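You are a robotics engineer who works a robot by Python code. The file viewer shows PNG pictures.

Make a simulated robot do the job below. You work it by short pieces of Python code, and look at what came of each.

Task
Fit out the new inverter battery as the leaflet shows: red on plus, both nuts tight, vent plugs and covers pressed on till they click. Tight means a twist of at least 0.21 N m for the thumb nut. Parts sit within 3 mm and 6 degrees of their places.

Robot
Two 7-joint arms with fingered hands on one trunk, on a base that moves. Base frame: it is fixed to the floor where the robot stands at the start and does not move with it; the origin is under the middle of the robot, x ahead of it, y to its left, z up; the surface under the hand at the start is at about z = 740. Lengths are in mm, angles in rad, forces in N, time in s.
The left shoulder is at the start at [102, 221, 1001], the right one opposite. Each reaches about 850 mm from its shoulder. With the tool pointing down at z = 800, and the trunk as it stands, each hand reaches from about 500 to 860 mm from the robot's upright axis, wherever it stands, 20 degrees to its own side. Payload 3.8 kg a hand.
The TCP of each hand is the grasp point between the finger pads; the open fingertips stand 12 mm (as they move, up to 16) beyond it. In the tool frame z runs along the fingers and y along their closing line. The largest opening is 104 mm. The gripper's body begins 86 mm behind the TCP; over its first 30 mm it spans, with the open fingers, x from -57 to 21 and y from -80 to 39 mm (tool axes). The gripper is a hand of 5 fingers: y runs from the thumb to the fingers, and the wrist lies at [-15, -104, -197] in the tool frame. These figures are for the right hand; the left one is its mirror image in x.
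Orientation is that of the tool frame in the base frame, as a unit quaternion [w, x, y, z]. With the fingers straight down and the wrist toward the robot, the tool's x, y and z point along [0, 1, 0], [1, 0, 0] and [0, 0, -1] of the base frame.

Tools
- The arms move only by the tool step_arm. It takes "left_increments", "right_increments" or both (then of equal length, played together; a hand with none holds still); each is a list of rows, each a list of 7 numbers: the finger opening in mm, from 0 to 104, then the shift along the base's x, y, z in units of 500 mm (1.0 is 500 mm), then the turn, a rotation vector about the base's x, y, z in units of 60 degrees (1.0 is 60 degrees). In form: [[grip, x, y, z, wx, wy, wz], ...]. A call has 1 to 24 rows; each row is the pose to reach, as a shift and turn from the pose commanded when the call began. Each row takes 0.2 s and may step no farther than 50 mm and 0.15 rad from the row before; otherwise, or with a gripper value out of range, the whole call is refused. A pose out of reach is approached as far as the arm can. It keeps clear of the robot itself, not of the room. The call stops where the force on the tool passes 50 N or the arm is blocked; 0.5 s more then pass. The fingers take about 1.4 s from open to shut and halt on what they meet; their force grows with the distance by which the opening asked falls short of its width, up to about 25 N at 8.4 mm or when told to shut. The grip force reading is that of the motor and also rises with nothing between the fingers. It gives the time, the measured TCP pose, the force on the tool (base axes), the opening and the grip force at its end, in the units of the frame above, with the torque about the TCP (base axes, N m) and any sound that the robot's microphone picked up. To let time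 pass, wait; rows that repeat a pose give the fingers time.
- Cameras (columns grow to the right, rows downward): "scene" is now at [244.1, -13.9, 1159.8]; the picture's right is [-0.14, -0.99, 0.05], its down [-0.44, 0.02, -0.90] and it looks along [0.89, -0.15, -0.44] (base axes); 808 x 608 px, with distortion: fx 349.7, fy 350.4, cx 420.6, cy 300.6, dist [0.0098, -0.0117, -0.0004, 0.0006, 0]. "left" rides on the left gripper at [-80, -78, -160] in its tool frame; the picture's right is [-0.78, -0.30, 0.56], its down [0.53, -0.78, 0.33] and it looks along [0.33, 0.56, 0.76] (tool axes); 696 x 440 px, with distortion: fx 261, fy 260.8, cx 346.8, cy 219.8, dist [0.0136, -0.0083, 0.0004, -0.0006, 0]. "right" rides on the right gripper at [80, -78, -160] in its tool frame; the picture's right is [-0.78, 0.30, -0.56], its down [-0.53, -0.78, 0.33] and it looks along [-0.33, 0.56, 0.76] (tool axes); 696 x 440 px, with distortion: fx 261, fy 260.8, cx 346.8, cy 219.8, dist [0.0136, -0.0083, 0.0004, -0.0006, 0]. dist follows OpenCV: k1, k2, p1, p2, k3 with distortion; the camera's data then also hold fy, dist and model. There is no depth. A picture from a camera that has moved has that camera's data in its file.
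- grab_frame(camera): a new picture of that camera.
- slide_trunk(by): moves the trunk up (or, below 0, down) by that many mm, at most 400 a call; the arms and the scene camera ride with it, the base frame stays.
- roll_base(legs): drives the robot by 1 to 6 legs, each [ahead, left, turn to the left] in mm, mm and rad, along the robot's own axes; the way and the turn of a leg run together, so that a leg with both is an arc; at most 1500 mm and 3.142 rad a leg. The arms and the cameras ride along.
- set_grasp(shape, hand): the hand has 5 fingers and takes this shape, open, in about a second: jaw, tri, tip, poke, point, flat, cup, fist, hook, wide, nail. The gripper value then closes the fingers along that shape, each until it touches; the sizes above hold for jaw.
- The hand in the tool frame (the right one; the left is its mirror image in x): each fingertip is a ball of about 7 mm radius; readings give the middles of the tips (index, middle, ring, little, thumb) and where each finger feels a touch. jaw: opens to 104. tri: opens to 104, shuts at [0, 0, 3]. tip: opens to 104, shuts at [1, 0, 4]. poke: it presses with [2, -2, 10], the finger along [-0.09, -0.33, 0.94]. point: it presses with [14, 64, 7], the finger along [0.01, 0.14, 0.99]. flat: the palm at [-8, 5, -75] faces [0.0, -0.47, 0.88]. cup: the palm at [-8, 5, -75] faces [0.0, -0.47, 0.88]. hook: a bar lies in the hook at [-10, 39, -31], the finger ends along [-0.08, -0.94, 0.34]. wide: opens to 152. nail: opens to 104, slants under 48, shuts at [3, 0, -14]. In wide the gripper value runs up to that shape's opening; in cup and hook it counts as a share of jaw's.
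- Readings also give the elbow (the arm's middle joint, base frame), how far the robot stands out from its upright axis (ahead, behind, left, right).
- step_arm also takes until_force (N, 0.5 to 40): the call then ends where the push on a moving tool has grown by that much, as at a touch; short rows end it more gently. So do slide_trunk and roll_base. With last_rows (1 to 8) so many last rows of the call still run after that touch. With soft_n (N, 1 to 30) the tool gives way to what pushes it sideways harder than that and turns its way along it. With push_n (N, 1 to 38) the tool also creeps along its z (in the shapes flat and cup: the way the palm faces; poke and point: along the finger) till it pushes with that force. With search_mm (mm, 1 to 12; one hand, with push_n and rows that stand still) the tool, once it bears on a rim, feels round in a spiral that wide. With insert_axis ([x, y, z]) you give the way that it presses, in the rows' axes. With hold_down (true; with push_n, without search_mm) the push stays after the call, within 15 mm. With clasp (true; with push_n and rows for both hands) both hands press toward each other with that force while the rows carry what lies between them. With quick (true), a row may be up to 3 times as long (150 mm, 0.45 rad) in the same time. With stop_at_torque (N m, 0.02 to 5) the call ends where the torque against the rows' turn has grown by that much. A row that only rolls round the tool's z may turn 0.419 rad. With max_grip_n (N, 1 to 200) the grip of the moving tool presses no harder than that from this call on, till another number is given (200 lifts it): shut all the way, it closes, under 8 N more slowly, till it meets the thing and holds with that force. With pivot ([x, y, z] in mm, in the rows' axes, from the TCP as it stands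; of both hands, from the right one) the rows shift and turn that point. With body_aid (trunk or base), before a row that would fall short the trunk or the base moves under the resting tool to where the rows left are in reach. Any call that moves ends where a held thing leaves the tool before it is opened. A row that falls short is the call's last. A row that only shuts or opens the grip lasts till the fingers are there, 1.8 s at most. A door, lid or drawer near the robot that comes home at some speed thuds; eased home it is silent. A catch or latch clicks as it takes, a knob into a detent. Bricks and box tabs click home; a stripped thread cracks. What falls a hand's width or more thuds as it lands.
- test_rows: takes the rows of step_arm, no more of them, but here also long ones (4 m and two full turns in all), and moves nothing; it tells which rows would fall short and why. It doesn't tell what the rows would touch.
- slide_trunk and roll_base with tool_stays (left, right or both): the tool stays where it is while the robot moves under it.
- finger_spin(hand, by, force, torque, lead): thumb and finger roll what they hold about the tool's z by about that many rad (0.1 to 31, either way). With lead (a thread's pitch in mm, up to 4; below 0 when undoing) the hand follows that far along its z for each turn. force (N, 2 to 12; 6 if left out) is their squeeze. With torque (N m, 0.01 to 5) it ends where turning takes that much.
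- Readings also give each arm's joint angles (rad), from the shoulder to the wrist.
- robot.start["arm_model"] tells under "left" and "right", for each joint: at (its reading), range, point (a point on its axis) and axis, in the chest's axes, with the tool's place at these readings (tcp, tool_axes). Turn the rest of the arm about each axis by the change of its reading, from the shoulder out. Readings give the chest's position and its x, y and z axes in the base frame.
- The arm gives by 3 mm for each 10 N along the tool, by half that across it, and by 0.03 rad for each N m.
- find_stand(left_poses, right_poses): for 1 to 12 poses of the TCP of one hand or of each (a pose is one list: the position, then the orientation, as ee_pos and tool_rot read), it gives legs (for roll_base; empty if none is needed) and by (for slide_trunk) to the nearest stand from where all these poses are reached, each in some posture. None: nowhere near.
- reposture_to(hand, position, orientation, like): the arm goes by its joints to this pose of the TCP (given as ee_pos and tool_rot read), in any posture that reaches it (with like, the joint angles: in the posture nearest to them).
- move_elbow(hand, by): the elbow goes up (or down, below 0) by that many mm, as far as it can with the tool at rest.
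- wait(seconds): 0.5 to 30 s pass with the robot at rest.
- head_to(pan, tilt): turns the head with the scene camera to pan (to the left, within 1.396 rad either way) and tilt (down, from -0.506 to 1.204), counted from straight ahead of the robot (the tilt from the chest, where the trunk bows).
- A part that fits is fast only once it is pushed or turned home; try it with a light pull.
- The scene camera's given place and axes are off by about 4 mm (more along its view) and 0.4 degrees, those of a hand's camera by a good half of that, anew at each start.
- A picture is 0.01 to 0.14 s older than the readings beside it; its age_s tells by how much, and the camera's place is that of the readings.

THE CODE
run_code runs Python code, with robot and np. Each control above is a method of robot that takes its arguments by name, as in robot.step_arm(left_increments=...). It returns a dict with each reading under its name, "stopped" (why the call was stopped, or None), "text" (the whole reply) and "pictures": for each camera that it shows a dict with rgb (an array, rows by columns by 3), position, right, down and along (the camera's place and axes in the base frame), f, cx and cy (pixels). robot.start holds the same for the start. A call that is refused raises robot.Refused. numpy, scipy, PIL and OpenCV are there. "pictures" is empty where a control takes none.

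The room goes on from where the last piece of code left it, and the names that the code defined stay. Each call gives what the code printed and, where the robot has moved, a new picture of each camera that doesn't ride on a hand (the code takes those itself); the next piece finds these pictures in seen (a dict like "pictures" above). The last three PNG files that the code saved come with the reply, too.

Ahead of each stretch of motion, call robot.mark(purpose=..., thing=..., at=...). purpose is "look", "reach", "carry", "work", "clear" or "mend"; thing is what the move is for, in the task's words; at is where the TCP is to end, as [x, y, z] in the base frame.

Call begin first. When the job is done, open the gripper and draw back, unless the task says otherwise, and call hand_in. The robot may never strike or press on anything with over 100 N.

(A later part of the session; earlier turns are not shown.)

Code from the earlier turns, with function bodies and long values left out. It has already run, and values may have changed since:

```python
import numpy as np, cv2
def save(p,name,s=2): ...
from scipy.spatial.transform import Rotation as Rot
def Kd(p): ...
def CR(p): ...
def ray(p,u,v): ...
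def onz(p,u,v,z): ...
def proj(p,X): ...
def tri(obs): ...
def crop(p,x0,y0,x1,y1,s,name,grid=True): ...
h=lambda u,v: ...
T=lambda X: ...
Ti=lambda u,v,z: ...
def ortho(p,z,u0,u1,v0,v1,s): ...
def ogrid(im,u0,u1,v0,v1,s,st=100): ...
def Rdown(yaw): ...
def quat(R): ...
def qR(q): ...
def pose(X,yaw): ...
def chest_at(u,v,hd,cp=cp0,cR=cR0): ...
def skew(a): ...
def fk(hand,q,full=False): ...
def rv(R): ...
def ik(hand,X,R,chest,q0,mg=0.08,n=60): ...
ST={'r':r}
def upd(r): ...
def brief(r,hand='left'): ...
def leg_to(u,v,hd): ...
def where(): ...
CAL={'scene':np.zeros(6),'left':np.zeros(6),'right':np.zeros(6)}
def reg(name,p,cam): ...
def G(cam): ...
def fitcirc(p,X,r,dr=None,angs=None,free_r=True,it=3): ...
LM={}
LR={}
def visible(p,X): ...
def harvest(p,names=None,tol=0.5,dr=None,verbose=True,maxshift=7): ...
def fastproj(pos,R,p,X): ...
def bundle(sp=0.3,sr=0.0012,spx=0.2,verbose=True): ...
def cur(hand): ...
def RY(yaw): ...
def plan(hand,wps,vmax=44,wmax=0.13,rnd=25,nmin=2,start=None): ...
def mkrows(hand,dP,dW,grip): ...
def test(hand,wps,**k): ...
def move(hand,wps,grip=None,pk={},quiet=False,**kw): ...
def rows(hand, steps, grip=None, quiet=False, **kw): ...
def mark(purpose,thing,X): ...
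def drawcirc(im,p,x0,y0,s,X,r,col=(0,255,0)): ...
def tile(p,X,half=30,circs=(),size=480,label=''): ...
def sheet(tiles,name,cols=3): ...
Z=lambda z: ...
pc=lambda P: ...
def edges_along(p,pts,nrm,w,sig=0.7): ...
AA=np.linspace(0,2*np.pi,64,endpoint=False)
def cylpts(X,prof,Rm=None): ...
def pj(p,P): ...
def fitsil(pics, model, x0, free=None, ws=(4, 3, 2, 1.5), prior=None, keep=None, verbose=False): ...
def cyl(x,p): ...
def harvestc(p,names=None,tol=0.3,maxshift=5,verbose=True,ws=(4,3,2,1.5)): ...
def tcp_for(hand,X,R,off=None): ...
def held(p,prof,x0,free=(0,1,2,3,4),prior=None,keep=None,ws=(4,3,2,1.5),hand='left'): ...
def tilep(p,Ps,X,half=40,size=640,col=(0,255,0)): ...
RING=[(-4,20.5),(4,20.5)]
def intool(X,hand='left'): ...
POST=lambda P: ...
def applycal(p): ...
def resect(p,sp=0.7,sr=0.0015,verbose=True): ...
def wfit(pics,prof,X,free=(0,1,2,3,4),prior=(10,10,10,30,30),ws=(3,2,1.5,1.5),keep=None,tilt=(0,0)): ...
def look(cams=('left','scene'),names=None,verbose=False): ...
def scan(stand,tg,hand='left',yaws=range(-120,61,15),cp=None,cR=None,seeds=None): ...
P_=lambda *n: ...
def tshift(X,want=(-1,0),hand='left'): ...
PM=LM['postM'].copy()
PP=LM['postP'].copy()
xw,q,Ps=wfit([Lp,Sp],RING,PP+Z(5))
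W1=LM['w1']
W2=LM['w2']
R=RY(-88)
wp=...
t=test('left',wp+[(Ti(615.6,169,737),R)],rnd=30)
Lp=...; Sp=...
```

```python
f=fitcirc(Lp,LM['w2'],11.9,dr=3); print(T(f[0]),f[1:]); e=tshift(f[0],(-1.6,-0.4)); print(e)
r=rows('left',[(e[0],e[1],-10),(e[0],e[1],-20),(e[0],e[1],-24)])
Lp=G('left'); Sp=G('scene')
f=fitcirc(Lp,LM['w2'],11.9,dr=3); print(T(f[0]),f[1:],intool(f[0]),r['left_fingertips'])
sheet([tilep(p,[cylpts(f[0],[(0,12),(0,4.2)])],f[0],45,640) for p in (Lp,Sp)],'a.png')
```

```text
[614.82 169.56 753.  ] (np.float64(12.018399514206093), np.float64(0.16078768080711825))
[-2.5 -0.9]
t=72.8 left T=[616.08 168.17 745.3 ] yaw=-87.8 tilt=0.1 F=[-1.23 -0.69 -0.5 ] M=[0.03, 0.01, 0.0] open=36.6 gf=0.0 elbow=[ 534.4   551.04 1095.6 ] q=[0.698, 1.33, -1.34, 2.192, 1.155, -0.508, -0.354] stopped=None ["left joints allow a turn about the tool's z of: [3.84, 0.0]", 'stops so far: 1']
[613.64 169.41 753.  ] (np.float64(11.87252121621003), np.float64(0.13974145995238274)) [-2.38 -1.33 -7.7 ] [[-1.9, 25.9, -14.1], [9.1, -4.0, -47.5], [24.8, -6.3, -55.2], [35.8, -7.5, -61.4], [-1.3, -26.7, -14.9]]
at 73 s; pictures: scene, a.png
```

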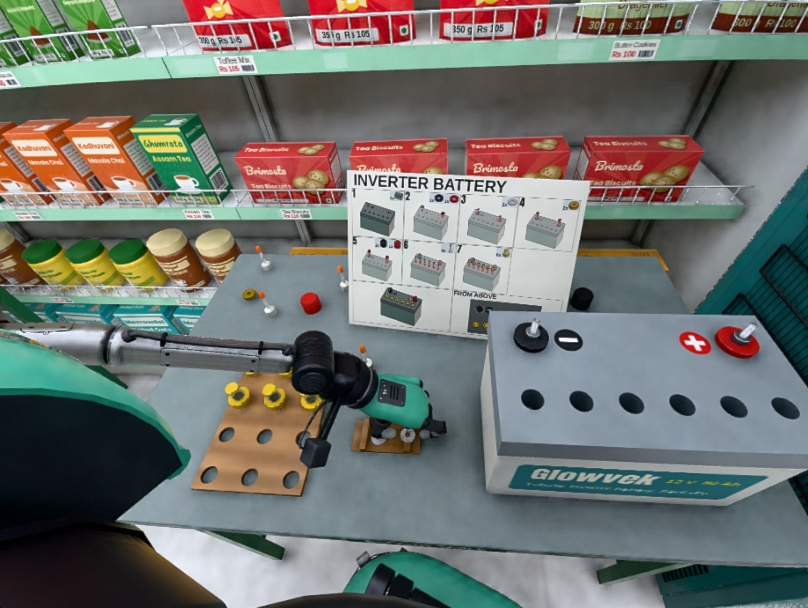

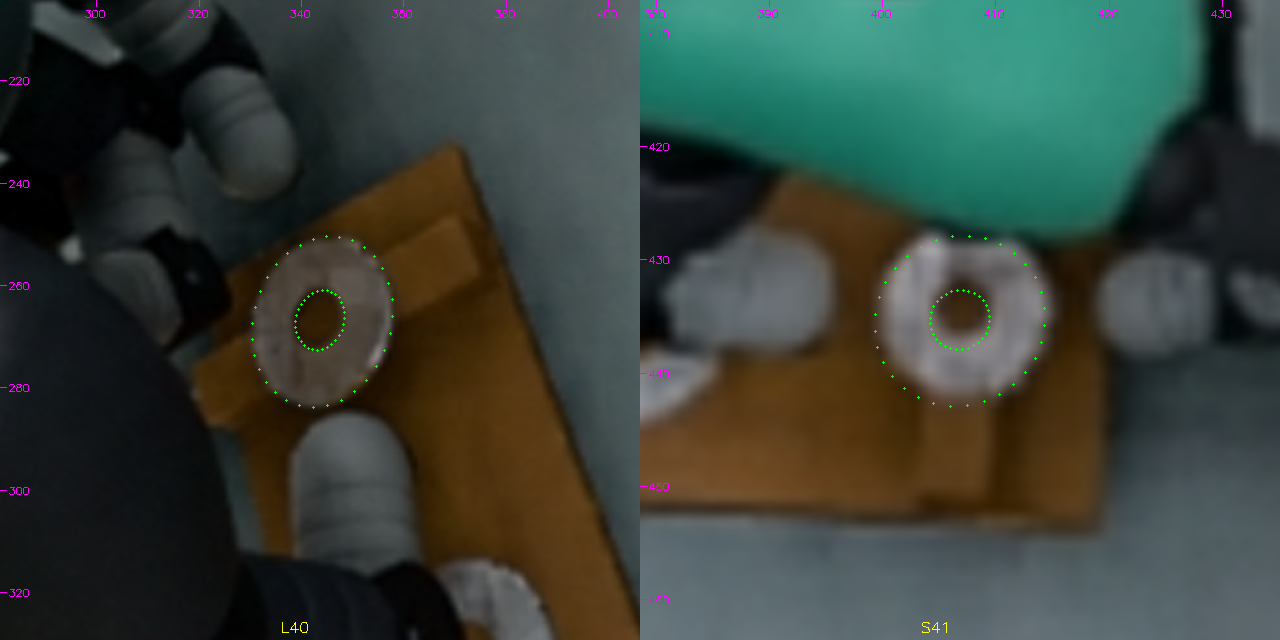

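```python
e=tshift(f[0],(-2.2,-0.5))
r=rows('left',[(e[0],e[1],-4.5),(e[0],e[1],-7)])
r=rows('left',[(0,0,0)],grip=0,max_grip_n=4); print(r['left_fingertips'])
Lp=G('left'); Sp=G('scene')
sheet([tilep(p,[],f[0],35,640) for p in (Lp,Sp)],'a.png')
```

```text
t=73.5 left T=[614.44 169.36 737.8 ] yaw=-87.7 tilt=0.2 F=[-1.11  0.1   0.4 ] M=[-0.02, -0.02, -0.04] open=36.6 gf=0.0 elbow=[ 536.68  550.96 1093.3 ] q=[0.688, 1.321, -1.346, 2.176, 1.145, -0.494, -0.358] stopped=None ["left joints allow a turn about the tool's z of: [3.84, 0.0]", 'stops so far: 1']
t=75.2 left T=[614.44 169.36 738.  ] yaw=-87.7 tilt=0.2 F=[-0.26  0.11  0.6 ] M=[-0.02, -0.02, 0.06] open=17.1 gf=2.8 elbow=[ 536.68  550.96 1093.3 ] q=[0.688, 1.321, -1.346, 2.178, 1.145, -0.494, -0.358] stopped=None ["left joints allow a turn about the tool's z of: [3.84, 0.0]", 'stops so far: 1']
    left_touch [[-2.0, 9.5, -14.0], None, None, None, [-1.8, -10.8, -15.4]]
[[-3.4, 15.3, -14.1], [9.0, -3.7, -52.4], [24.7, -6.5, -59.6], [35.2, -7.3, -65.1], [-2.7, -16.9, -15.0]]
at 75 s; pictures: scene, a.png
```

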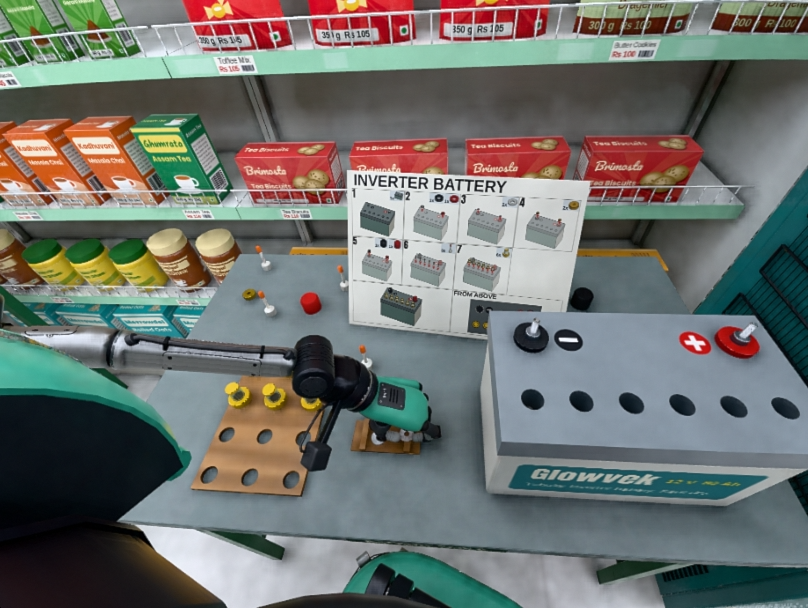

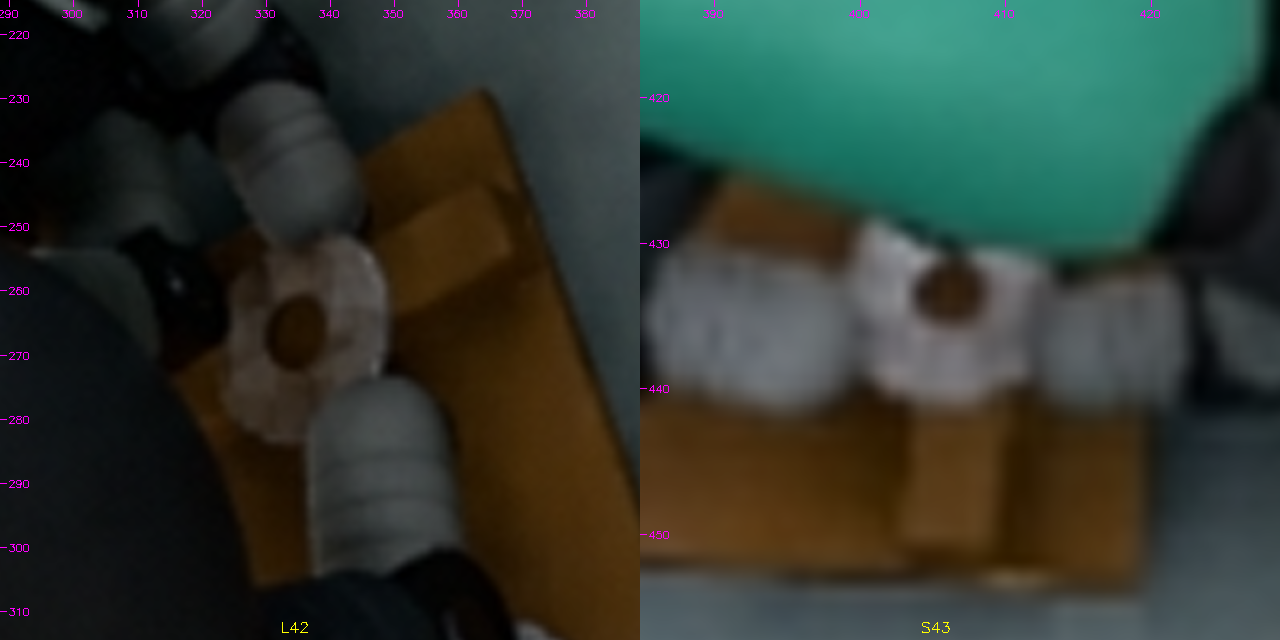

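```python
mark("carry","washer",PM)
r=rows('left',[(0,0,5),(0,0,13),(3,2,28),(8,5,45),(12,7,55)]); print(r['left_fingertips'])
Lp=G('left'); Sp=G('scene')
WASH=[[(-1,12),(1,12)],[(1,4.2)]]
x,q,Ps=held(Lp,WASH,[0.5,-0.5,-14.5,0,0],prior=[10,10,1,30,30],ws=(3,2,1.5,1.5)); print(x,q)
sheet([tilep(p,Ps,cur('left')[0]+Z(14),30,640) for p in (Lp,Sp)],'a.png')
```

```text
t=76.9 left T=[624.35 177.81 790.6 ] yaw=-87.7 tilt=0.2 F=[-1.02  0.14  0.3 ] M=[-0.03, -0.02, 0.0] open=6.0 gf=0.0 elbow=[ 530.66  564.82 1123.9 ] q=[0.75, 1.429, -1.278, 2.281, 1.299, -0.567, -0.408] stopped=stopped in row 5 (left hand): the held thing left the tool; the commanded pose is now the measured one ["left joints allow a turn about the tool's z of: [3.316, -2.094]", 'stops so far: 1', 'stopped in row 5 (left hand): the held thing left the tool; the commanded pose is now the measured one']
[[-4.2, 8.1, -12.6], [9.2, -4.1, -47.3], [25.3, -6.7, -55.3], [37.3, -9.2, -61.8], [-2.6, -10.9, -15.1]]
[ -1.91  -3.77 -18.1   14.94  21.06] [(69, 0.35), (20, 0.48)]
at 77 s; pictures: scene, a.png
```

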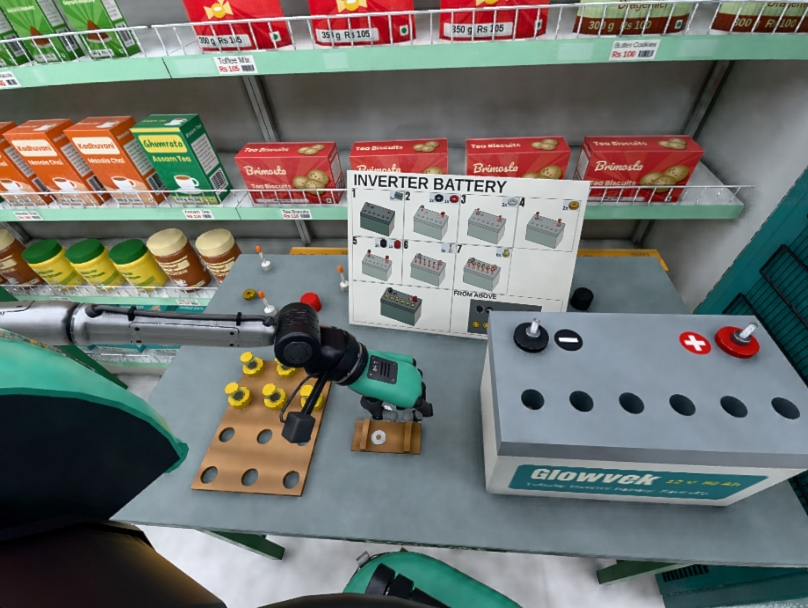

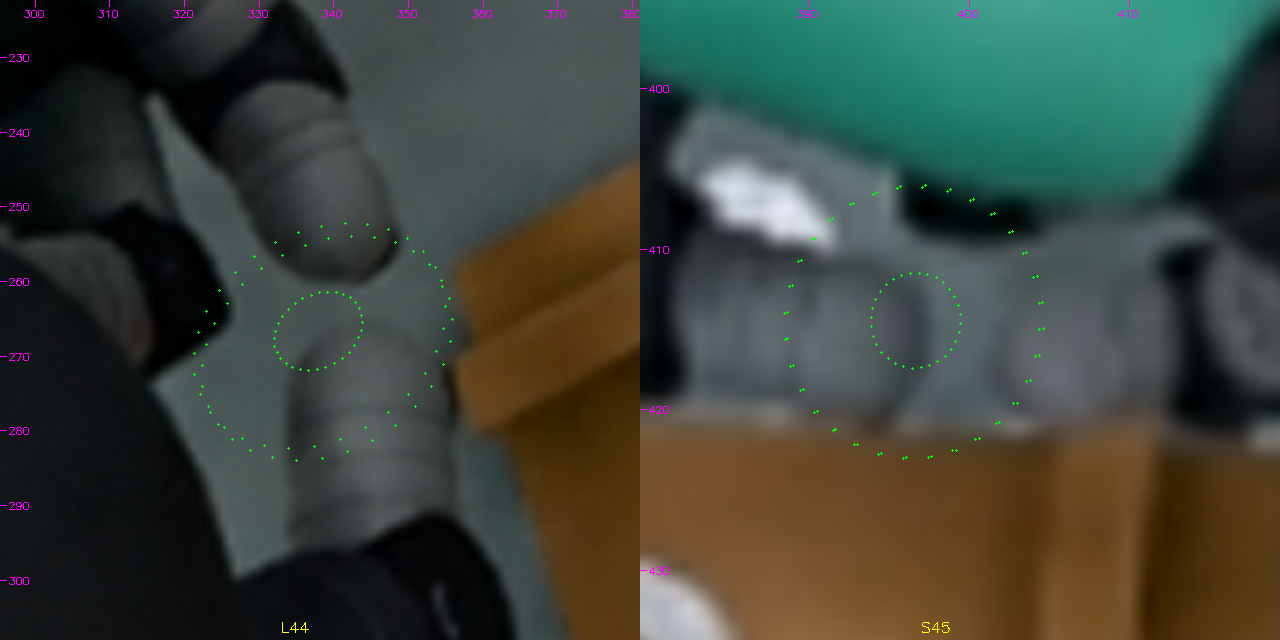

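```python
print(ST['r']['text'])
print(T(onz(Sp,387.5,407,742)))
save(Lp,'l.png'); crop(Sp,340,370,450,465,9,'a.png')
```

```text
time_s: 76.9
left_ee_pos: [646.4, -60.0, 790.6]
left_tool_rot: [0.0, 0.986, -0.164, 0.002]
left_contact_force: [-0.9, 0.5, 0.3]
left_wrist_torque: [-0.03, -0.02, 0.0]
left_opening: 6.0
left_grip_force: 0.0
left_shape: nail
left_fingertips: [[-4.2, 8.1, -12.6], [9.2, -4.1, -47.3], [25.3, -6.7, -55.3], [37.3, -9.2, -61.8], [-2.6, -10.9, -15.1]]
left_joint angles: [0.75, 1.429, -1.278, 2.281, 1.299, -0.567, -0.408]
left_elbow: [699.0, 334.7, 1123.9]
right_ee_pos: [483.9, -482.9, 1365.3]
right_tool_rot: [-0.001, 0.913, 0.407, -0.001]
right_contact_force: [-0.1, 0.0, -1.3]
right_wrist_torque: [-0.05, -0.03, 0.0]
right_opening: 103.4
right_grip_force: 0.1
right_shape: jaw
right_fingertips: [[5.5, 58.5, 3.4], [-11.5, 59.5, 3.8], [-29.0, 59.0, -0.4], [-42.7, 56.4, -19.0], [0.5, -59.3, 1.8]]
right_joint angles: [2.231, 0.771, -1.091, 1.41, -1.714, 1.963, -2.548]
right_elbow: [191.9, -437.8, 1304.0]
left joints allow a turn about the tool's z of: [3.316, -2.094]
trunk travel left (down, up): [-251.0, 206.0]
robot x, y, heading: [288.9, 18.7, -0.734]
stands out: [552.0, 367.0, 575.0, 482.0]
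chest position: [294.7, 15.1, 1178.1]
chest axes: [[0.739, -0.6643, -0.1124], [0.6685, 0.7437, -0.0001], [0.0836, -0.0751, 0.9937]]
head pan, tilt: [0.419, 0.723]
stops so far: 1
stopped in row 5 (left hand): the held thing left the tool; the commanded pose is now the measured one
[665.19 208.42 742.  ]
at 77 s; pictures: l.png, a.png
```

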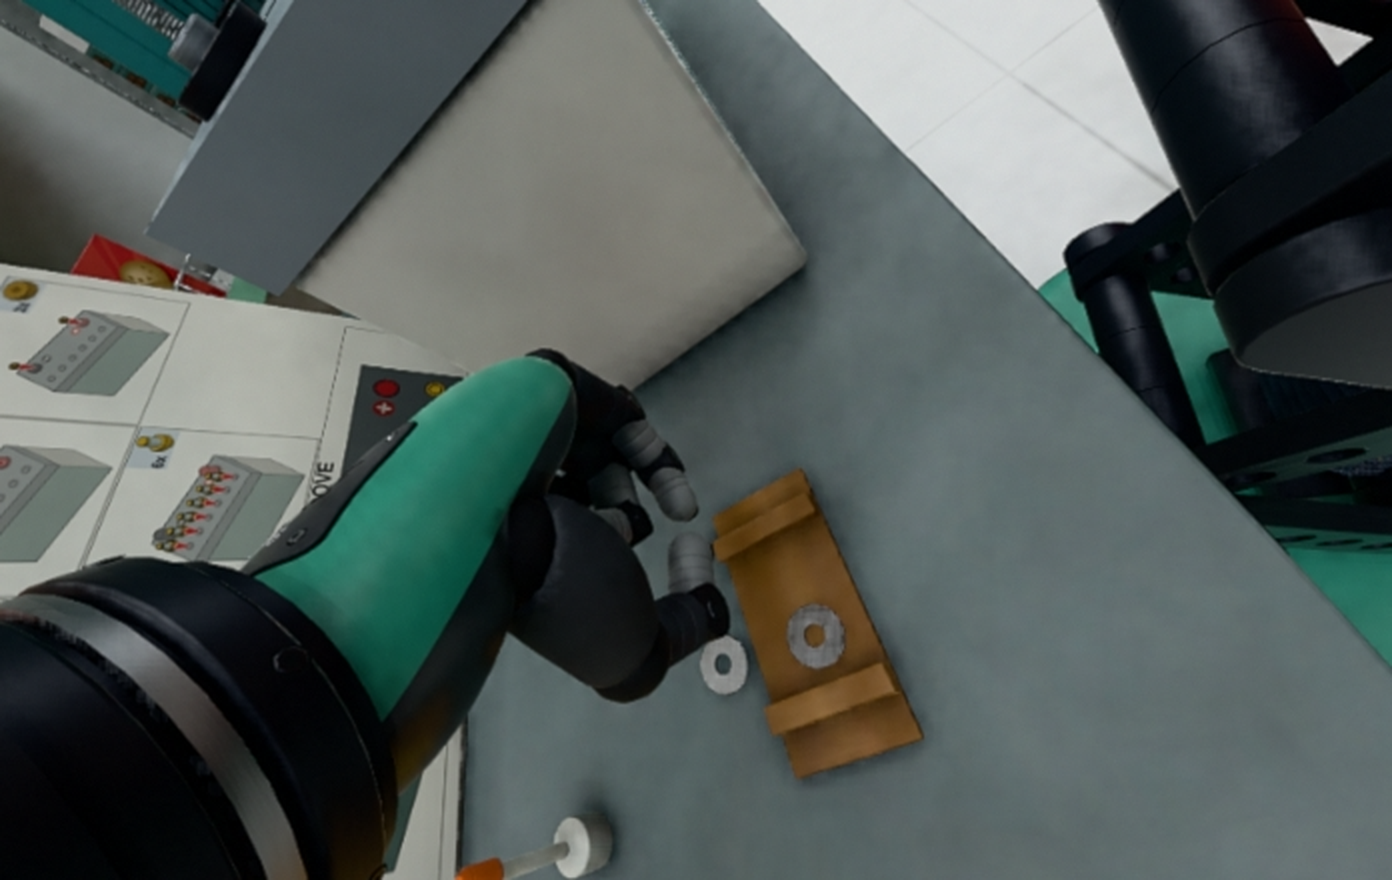

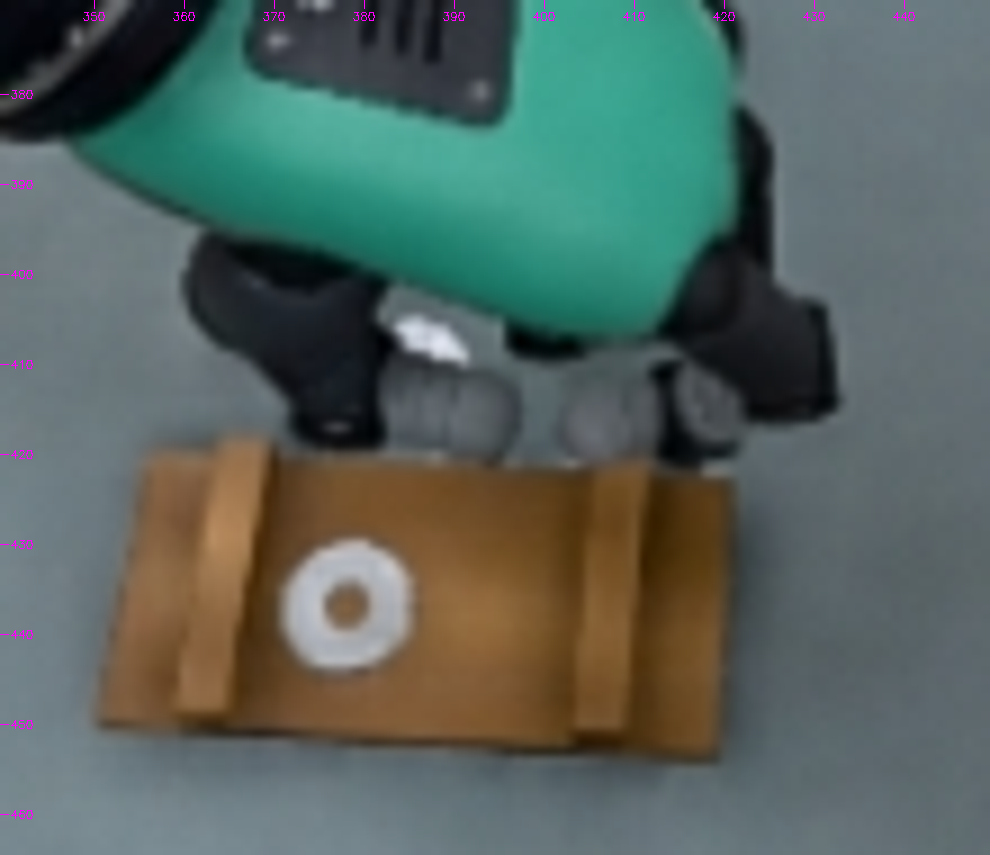

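```python
LR.pop('w2',None)
g=onz(Lp,*h(723.5,665),742); f=fitcirc(Lp,g,11.9,dr=3); print(T(f[0]),f[1:])
R=RY(-89); X=f[0]-R@np.array([-2.7,-0.7,0]); X[2]=743
mark("mend","washer",X-Z(9))
r=move('left',[(X+Z(20),R),(X,R)],grip=35,pk=dict(vmax=25,rnd=8)); print(r['left_fingertips'])
Lp=G('left'); Sp=G('scene')
f=fitcirc(Lp,f[0],11.9,dr=4); print(T(f[0]),f[1:],intool(f[0]))
sheet([tilep(p,[cylpts(f[0],[(0,12),(0,4.2)])],f[0],45,640) for p in (Lp,Sp)],'a.png')
```

```text
[656.94 211.59 742.  ] (np.float64(11.48484637606479), np.float64(0.13370304957449264))
t=78.3 left T=[660.06 210.76 744.1 ] yaw=-88.9 tilt=0.2 F=[-0.49 -0.4   0.2 ] M=[-0.02, -0.03, 0.0] open=35.8 gf=0.1 elbow=[ 533.37  555.9  1112.8 ] q=[0.707, 1.391, -1.29, 2.059, 1.576, -0.515, -0.792] stopped=None ["left joints allow a turn about the tool's z of: [3.142, -0.175]", 'stops so far: 1']
[[-1.8, 24.9, -13.7], [9.2, -4.1, -47.3], [25.3, -6.7, -55.3], [37.3, -9.2, -61.8], [-1.1, -25.6, -15.1]]
[656.87 212.01 742.  ] (np.float64(11.437904282989894), np.float64(0.27595996686406377)) [-3.17 -1.32  2.09]
at 78 s; pictures: scene, a.png
```

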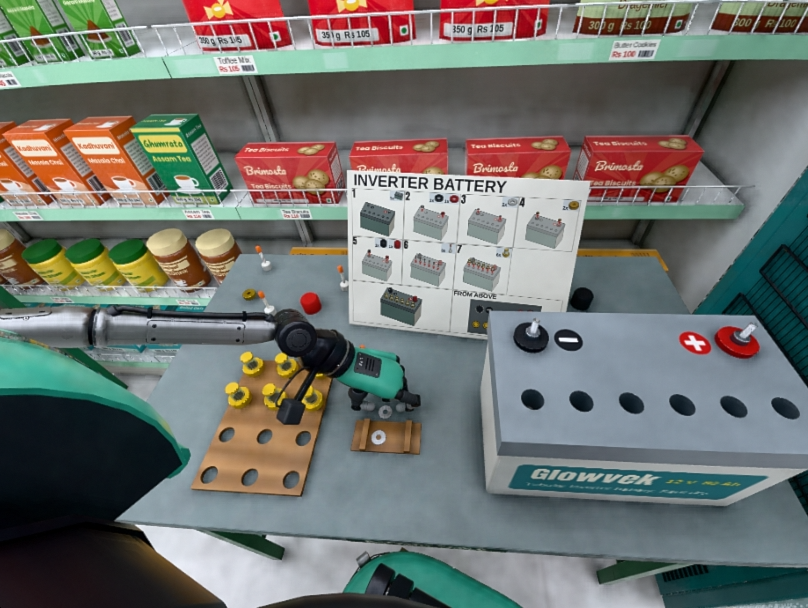

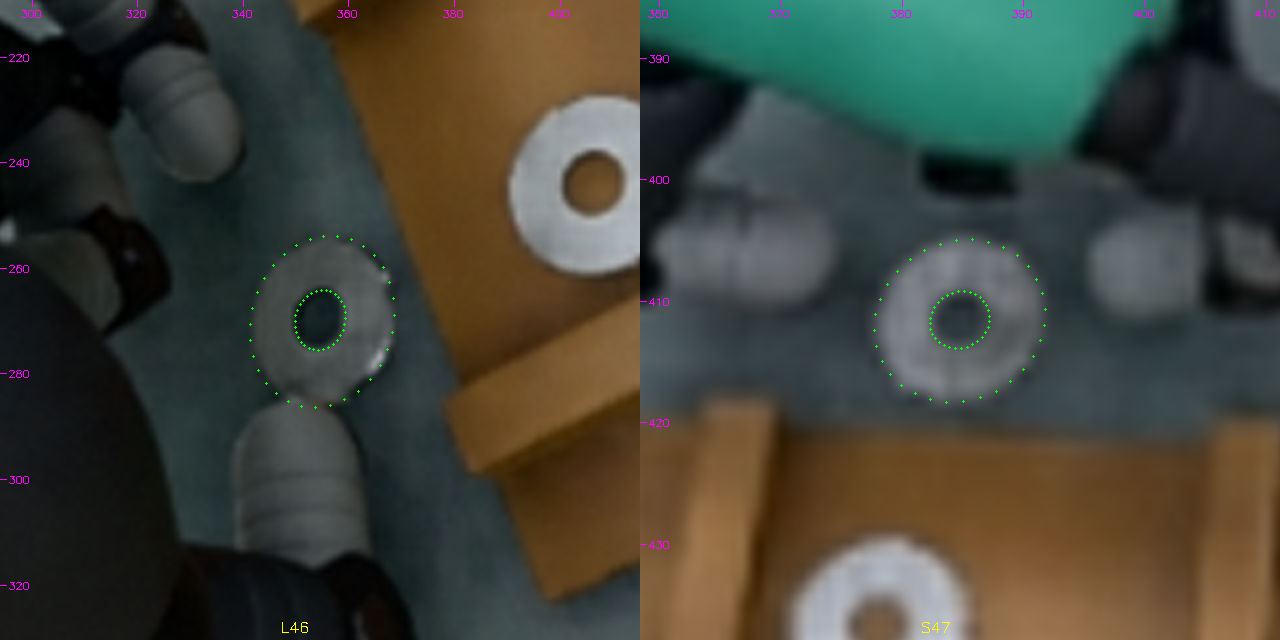

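```python
def ballpts(p,X,r):
    n=X-p['position']; n/=np.linalg.norm(n); a=np.cross(n,[0,0,1.]); a/=np.linalg.norm(a); b=np.cross(n,a)
    return X+r*(np.cos(AA)[:,None]*a+np.sin(AA)[:,None]*b)
def tips(p,hand='left',idx=(0,4)):
    r=p['rd']; X=np.array(r[hand+'_ee_pos']); R=qR(r[hand+'_tool_rot']); ft=np.array(r[hand+'_fingertips'])
    return [ballpts(p,X+R@ft[i],7) for i in idx]
sheet([tilep(p,tips(p),np.array(p['rd']['left_ee_pos'])+Z(12),35,480) for p in P_('L46','L42','L44','S47','S43','S45')],'a.png')
```

```text
at 78 s; pictures: a.png
```

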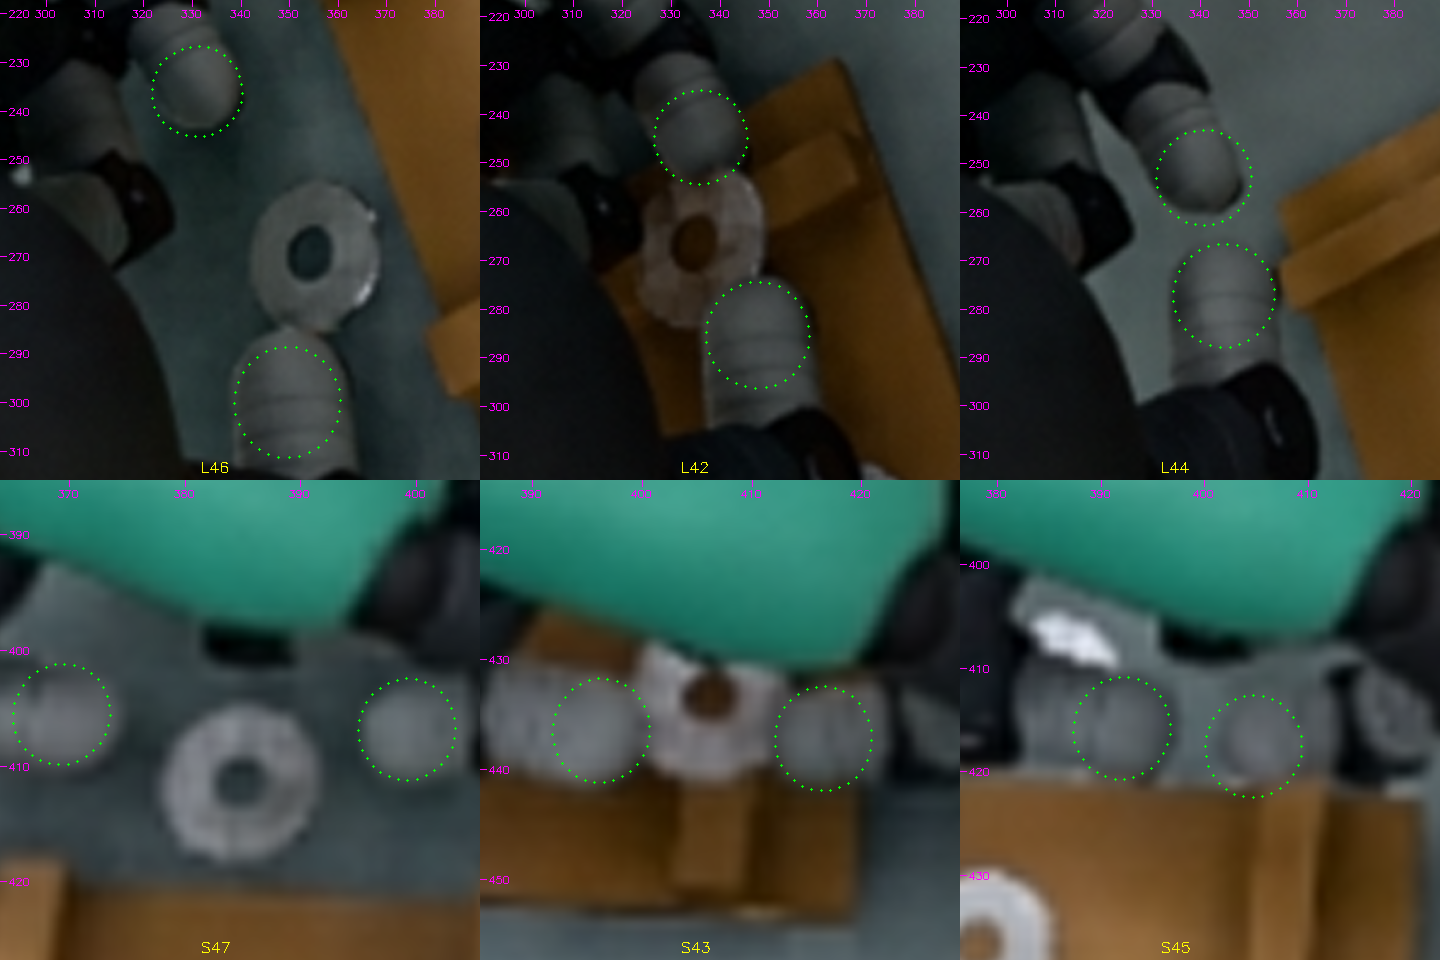

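```python
e=tshift(f[0],(-2.7,-0.4))
r=rows('left',[(e[0],e[1],-4),(e[0],e[1],-7)]+[(e[0],e[1],-7.5)]*3,push_n=3)
if r['left_contact_force'][2]<1.5: r=rows('left',[(0,0,0)]*4,push_n=3)
Lp=G('left'); f=fitcirc(Lp,f[0],11.7,dr=3); print(T(f[0]),f[1:],intool(f[0]))
L_a=Lp
if abs(intool(f[0])[0]+2.7)<1.3:
    r=rows('left',[(0,0,0)]*3,grip=0,push_n=3,max_grip_n=5); print(r['left_fingertips'])
Lp=G('left'); Sp=G('scene')
sheet([tilep(p,[],f[0],35,480) for p in (L_a,Lp,Sp)],'a.png')
```

```text
t=79.7 left T=[659.07 210.26 732.6 ] yaw=-88.9 tilt=0.2 F=[-0.6  -0.66  2.5 ] M=[-0.02, 0.02, -0.03] open=35.8 gf=0.1 elbow=[ 535.13  556.05 1107.1 ] q=[0.693, 1.37, -1.299, 2.033, 1.573, -0.499, -0.808] stopped=None ["left joints allow a turn about the tool's z of: [3.142, -0.175]", 'stops so far: 1']
    left_touch [[-4.7, 21.4, -6.5], None, None, None, [-1.1, -26.2, -7.1]]
[657.08 212.26 742.  ] (np.float64(11.768493799929495), np.float64(0.17649017892015184)) [-1.94 -1.99 -9.41]
t=80.8 left T=[660.21 209.53 734.1 ] yaw=-88.9 tilt=0.3 F=[ 0.04 -1.49  3.3 ] M=[-0.03, 0.03, 0.02] open=17.9 gf=4.7 elbow=[ 535.13  556.05 1107.1 ] q=[0.693, 1.37, -1.297, 2.033, 1.576, -0.497, -0.812] stopped=None ["left joints allow a turn about the tool's z of: [3.142, -0.175]", 'stops so far: 1']
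    left_touch [[-3.8, 11.1, -6.6], None, None, None, [-0.6, -14.4, -7.3]]
[[-2.8, 14.5, -12.5], [9.2, -4.1, -47.3], [25.3, -6.7, -55.3], [37.3, -9.2, -61.8], [-1.8, -18.7, -14.0]]
at 81 s; pictures: scene, a.png
```

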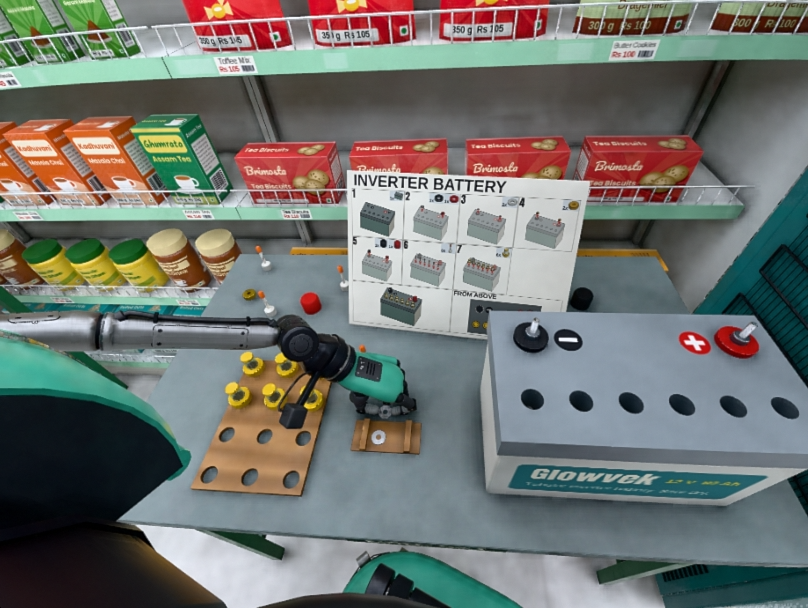

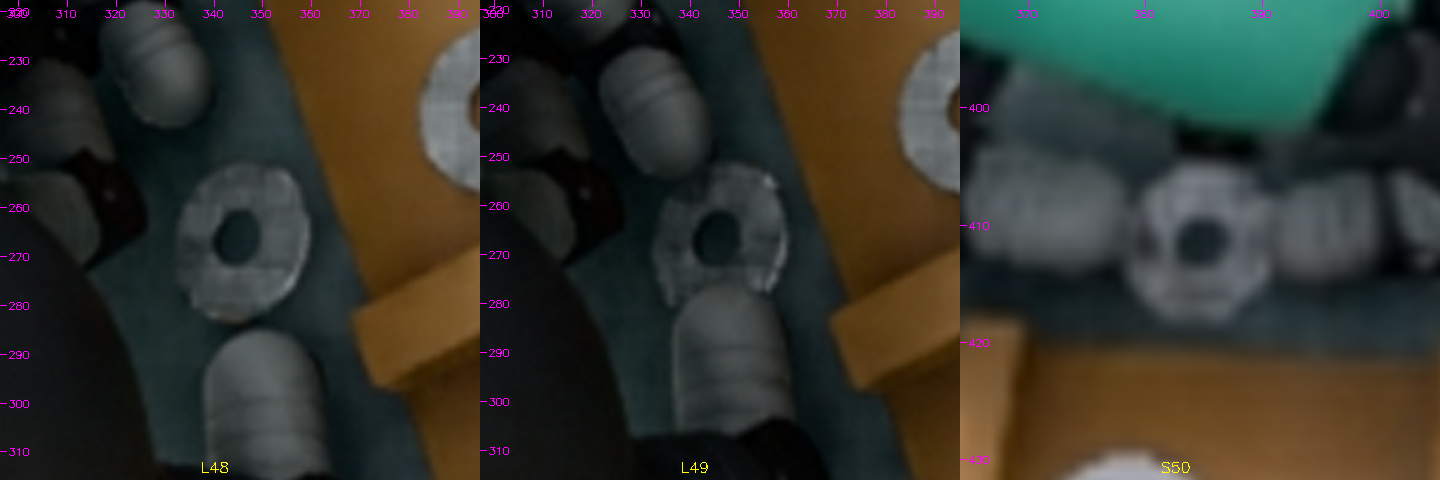

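```python
mark("carry","washer",PM)
r=rows('left',[(0,0,6),(0,0,14),(0,0,22),(0,0,28)]); print(r['left_fingertips'])
Lp=G('left'); Sp=G('scene')
x,q,Ps=held(Lp,WASH,[-2.3,-1.7,-7.5,0,0],prior=[10,10,1,30,30],ws=(3,2,1.5,1.5)); print(x,q)
sheet([tilep(p,Ps,cur('left')[0]+Z(8),30,640) for p in (Lp,Sp)],'a.png')
```

```text
t=82.1 left T=[661.43 211.08 758.2 ] yaw=-88.9 tilt=0.2 F=[-0.37 -0.14  0.2 ] M=[0.0, 0.01, 0.02] open=17.4 gf=5.4 elbow=[ 527.81  562.22 1122.5 ] q=[0.716, 1.424, -1.267, 2.1, 1.583, -0.536, -0.775] stopped=None ["left joints allow a turn about the tool's z of: [3.142, -0.175]", 'stops so far: 1']
    left_touch [[-3.0, 11.1, -8.6], None, None, None, [-1.5, -12.9, -6.6]]
[[-2.5, 16.0, -13.0], [8.1, -2.9, -56.2], [25.2, -6.0, -63.7], [36.7, -6.7, -69.1], [-3.2, -18.2, -14.0]]
[-3.89 -0.56 -7.5   1.86 -4.19] [(73, 0.19), (27, 0.26)]
at 82 s; pictures: scene, a.png
```

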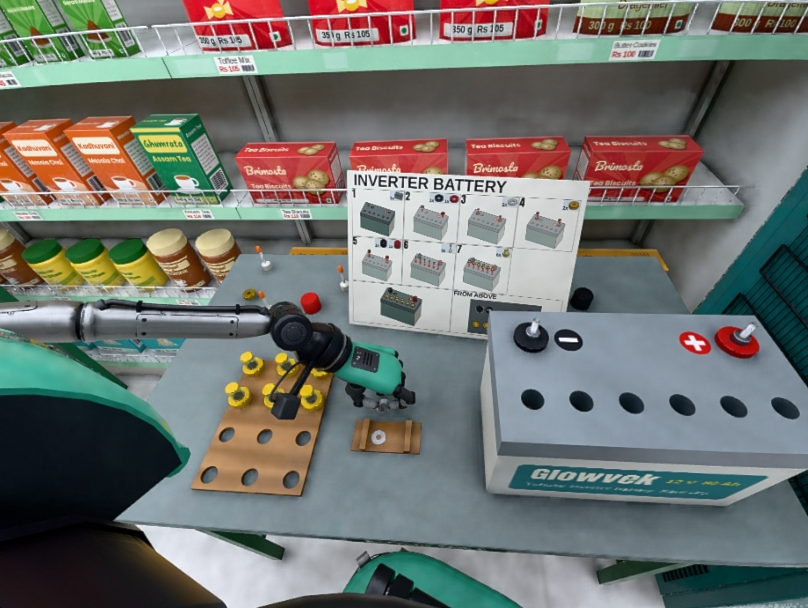

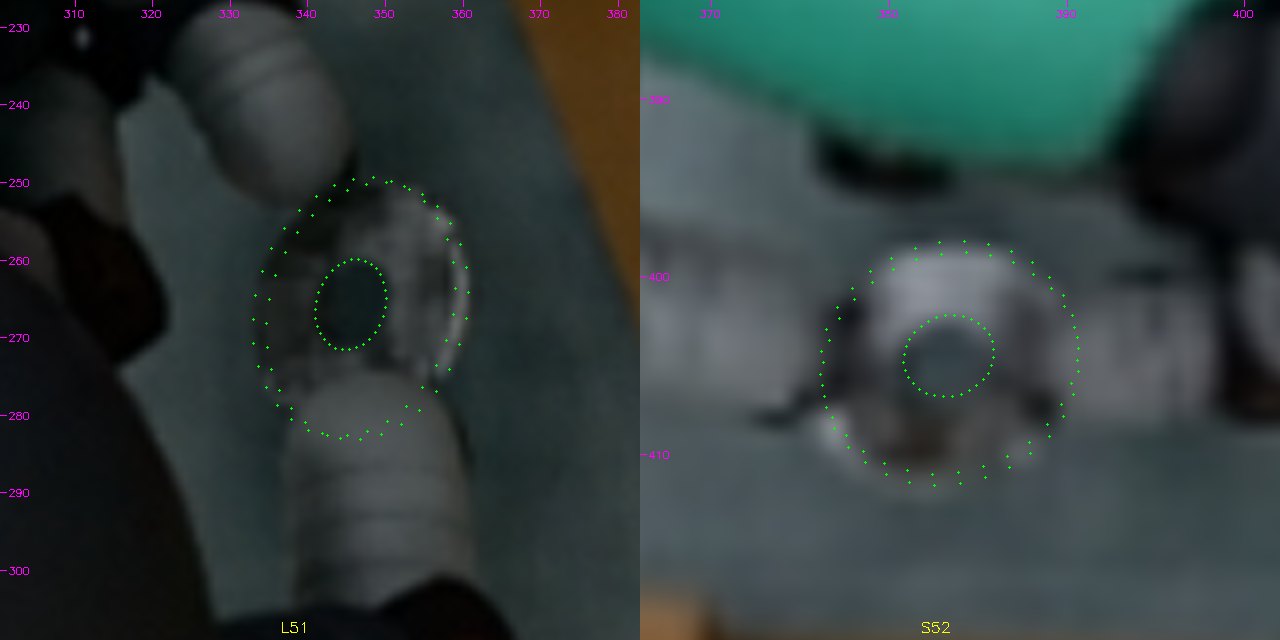

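```python
HO=x[:3].copy(); R=RY(-80); X=PM+Z(44)-R@HO
wp=[(Ti(690,195,880),RY(-85)),(Ti(700,150,1005),R),(Ti(672,25,1010),R),(X,R)]
t=test('left',wp,rnd=25)
if 'every row' in t['text']:
    r=move('left',wp,pk=dict(rnd=25,vmax=40))
    Lp,Sp=look(('left','scene'),verbose=False)
    X0,R=cur('left')
    xw,q,Ps=wfit([Lp,Sp],WASH,X0+R@HO,prior=(10,10,2,20,20)); print(xw,q,'post',T(PM),'tool',intool(Ti(*xw[:3])))
    sheet([tilep(p,Ps+POST(PM),PM+Z(35),30,640) for p in (Lp,Sp)],'a.png')
```

```text
test 12 every row is in reach
left fingertips at the last pose, as now bent (base frame): [[619.0, -253.0, 994.0], [634.0, -237.0, 1037.0], [650.0, -237.0, 1045.0], [662.0, -240.0, 1050.0], [625.0, -220.0, 995.0]]
t=85.1 left T=[669.01   4.32 981.5 ] yaw=-80.2 tilt=0.3 F=[0.99 0.49 0.9 ] M=[0.03, 0.01, 0.02] open=17.4 gf=4.8 elbow=[ 643.82  428.2  1094.  ] q=[1.239, 0.829, -1.086, 2.152, 1.279, -1.216, 0.194] stopped=None ["left joints allow a turn about the tool's z of: [3.142, -2.618]", 'stops so far: 1']
    left_touch [[-2.7, 10.8, -7.0], None, None, None, [-1.6, -13.4, -7.4]]
[666.52   4.76 987.6   -0.98   6.17] [(73, 0.29), (27, 0.5), (45, 0.31), (24, 0.62)] post [666.89   3.68 944.21] tool [-2.41 -0.84 -6.09]
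at 85 s; pictures: scene, a.png
```

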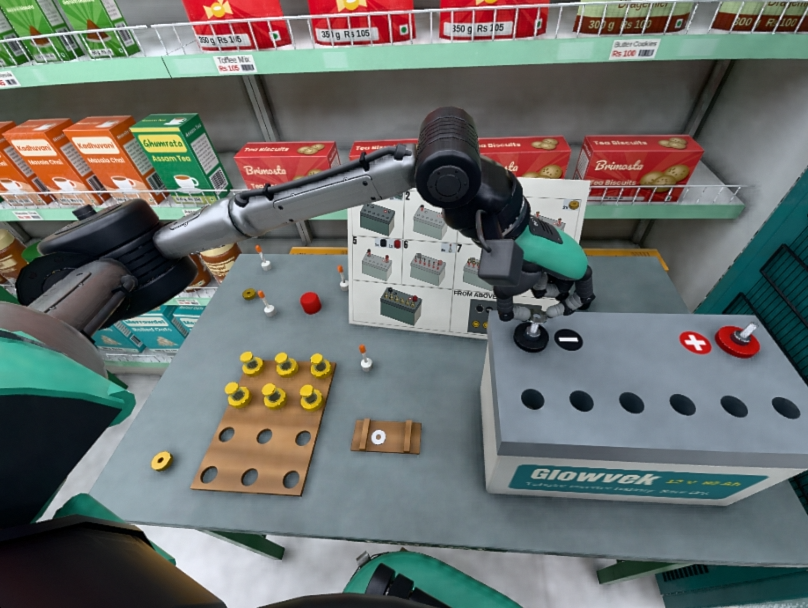

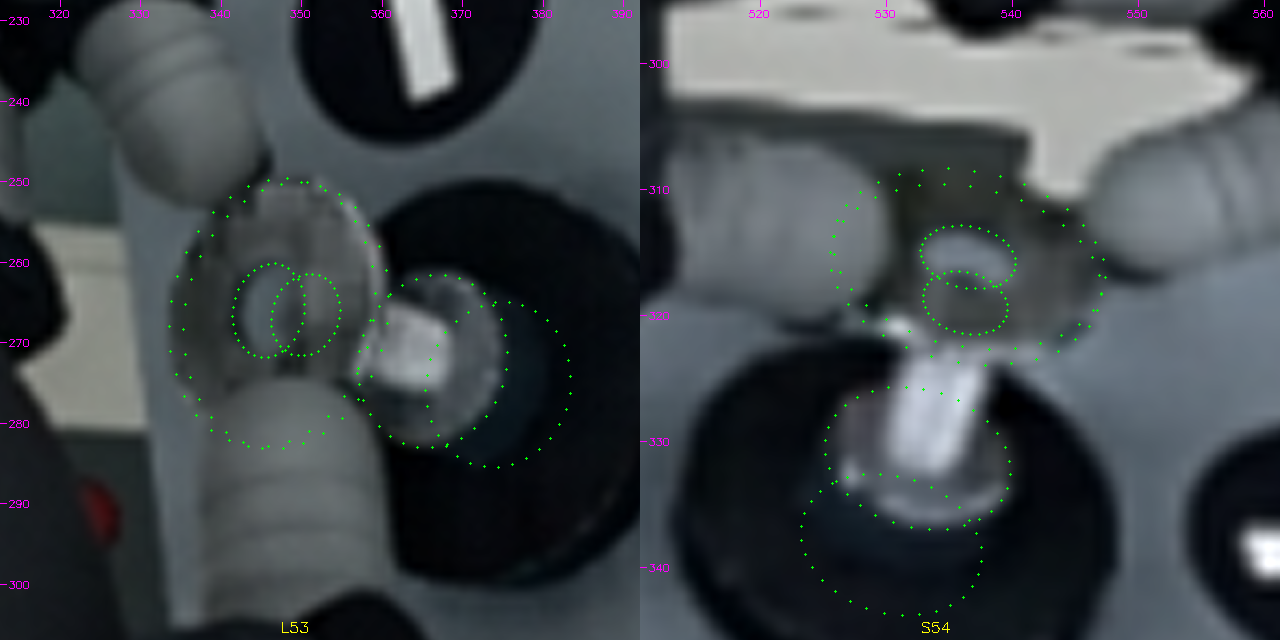

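```python
def truetool(p):
    # tool pose implied by the resected hand camera
    hand=p['cam']; r=p['rd']; X=np.array(r[hand+'_ee_pos']); R=qR(r[hand+'_tool_rot'])
    c=CAL[hand]; Rc=p['R0']@Rot.from_rotvec(c[3:]).as_matrix(); pc_=p['pos0']+p['R0']@c[:3]
    D=CR(p)@Rc.T; return p['position']+D@(X-pc_), D@R
Xt,Rt=truetool(Lp); print(T(Xt),T(Xt+Rt@HO))
e=T(PM)-(xw[:3]+T(Xt+Rt@HO))/2; print(e)
r=rows('left',[(e[0],e[1],-2.5),(e[0],e[1],-4)])
Lp,Sp=look(('left','scene'),verbose=False)
Xt,Rt=truetool(Lp); print(T(Xt),T(Xt+Rt@HO))
xw,q,Ps=wfit([Lp,Sp],WASH,Xt+Rt@HO,prior=(10,10,.3,20,20)); print(xw,q,'post',T(PM))
sheet([tilep(p,Ps+POST(PM),PM+Z(35),22,640) for p in (Lp,Sp)]+[tilep(p,[],PM+Z(35),22,640) for p in (Lp,Sp)],'a.png',2)
```

```text
[669.12   4.42 983.4 ] [665.22   4.33 990.92]
[  1.02  -0.87 -45.05]
t=86.0 left T=[670.29   2.14 978.3 ] yaw=-80.3 tilt=0.3 F=[-0.48  0.14 -0.3 ] M=[-0.01, 0.0, -0.04] open=17.4 gf=5.4 elbow=[ 643.91  429.09 1092.3 ] q=[1.232, 0.826, -1.089, 2.147, 1.271, -1.208, 0.188] stopped=None ["left joints allow a turn about the tool's z of: [3.142, -2.618]", 'stops so far: 1']
    left_touch [[-3.8, 10.7, -7.1], None, None, None, [-1.8, -12.7, -7.2]]
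[668.61   3.44 978.11] [664.71   3.37 985.62]
[666.6    3.36 985.61  -4.63   9.25] [(69, 0.32), (26, 0.62), (47, 0.32), (22, 0.76)] post [666.89   3.68 944.21]
at 86 s; pictures: scene, a.png
```

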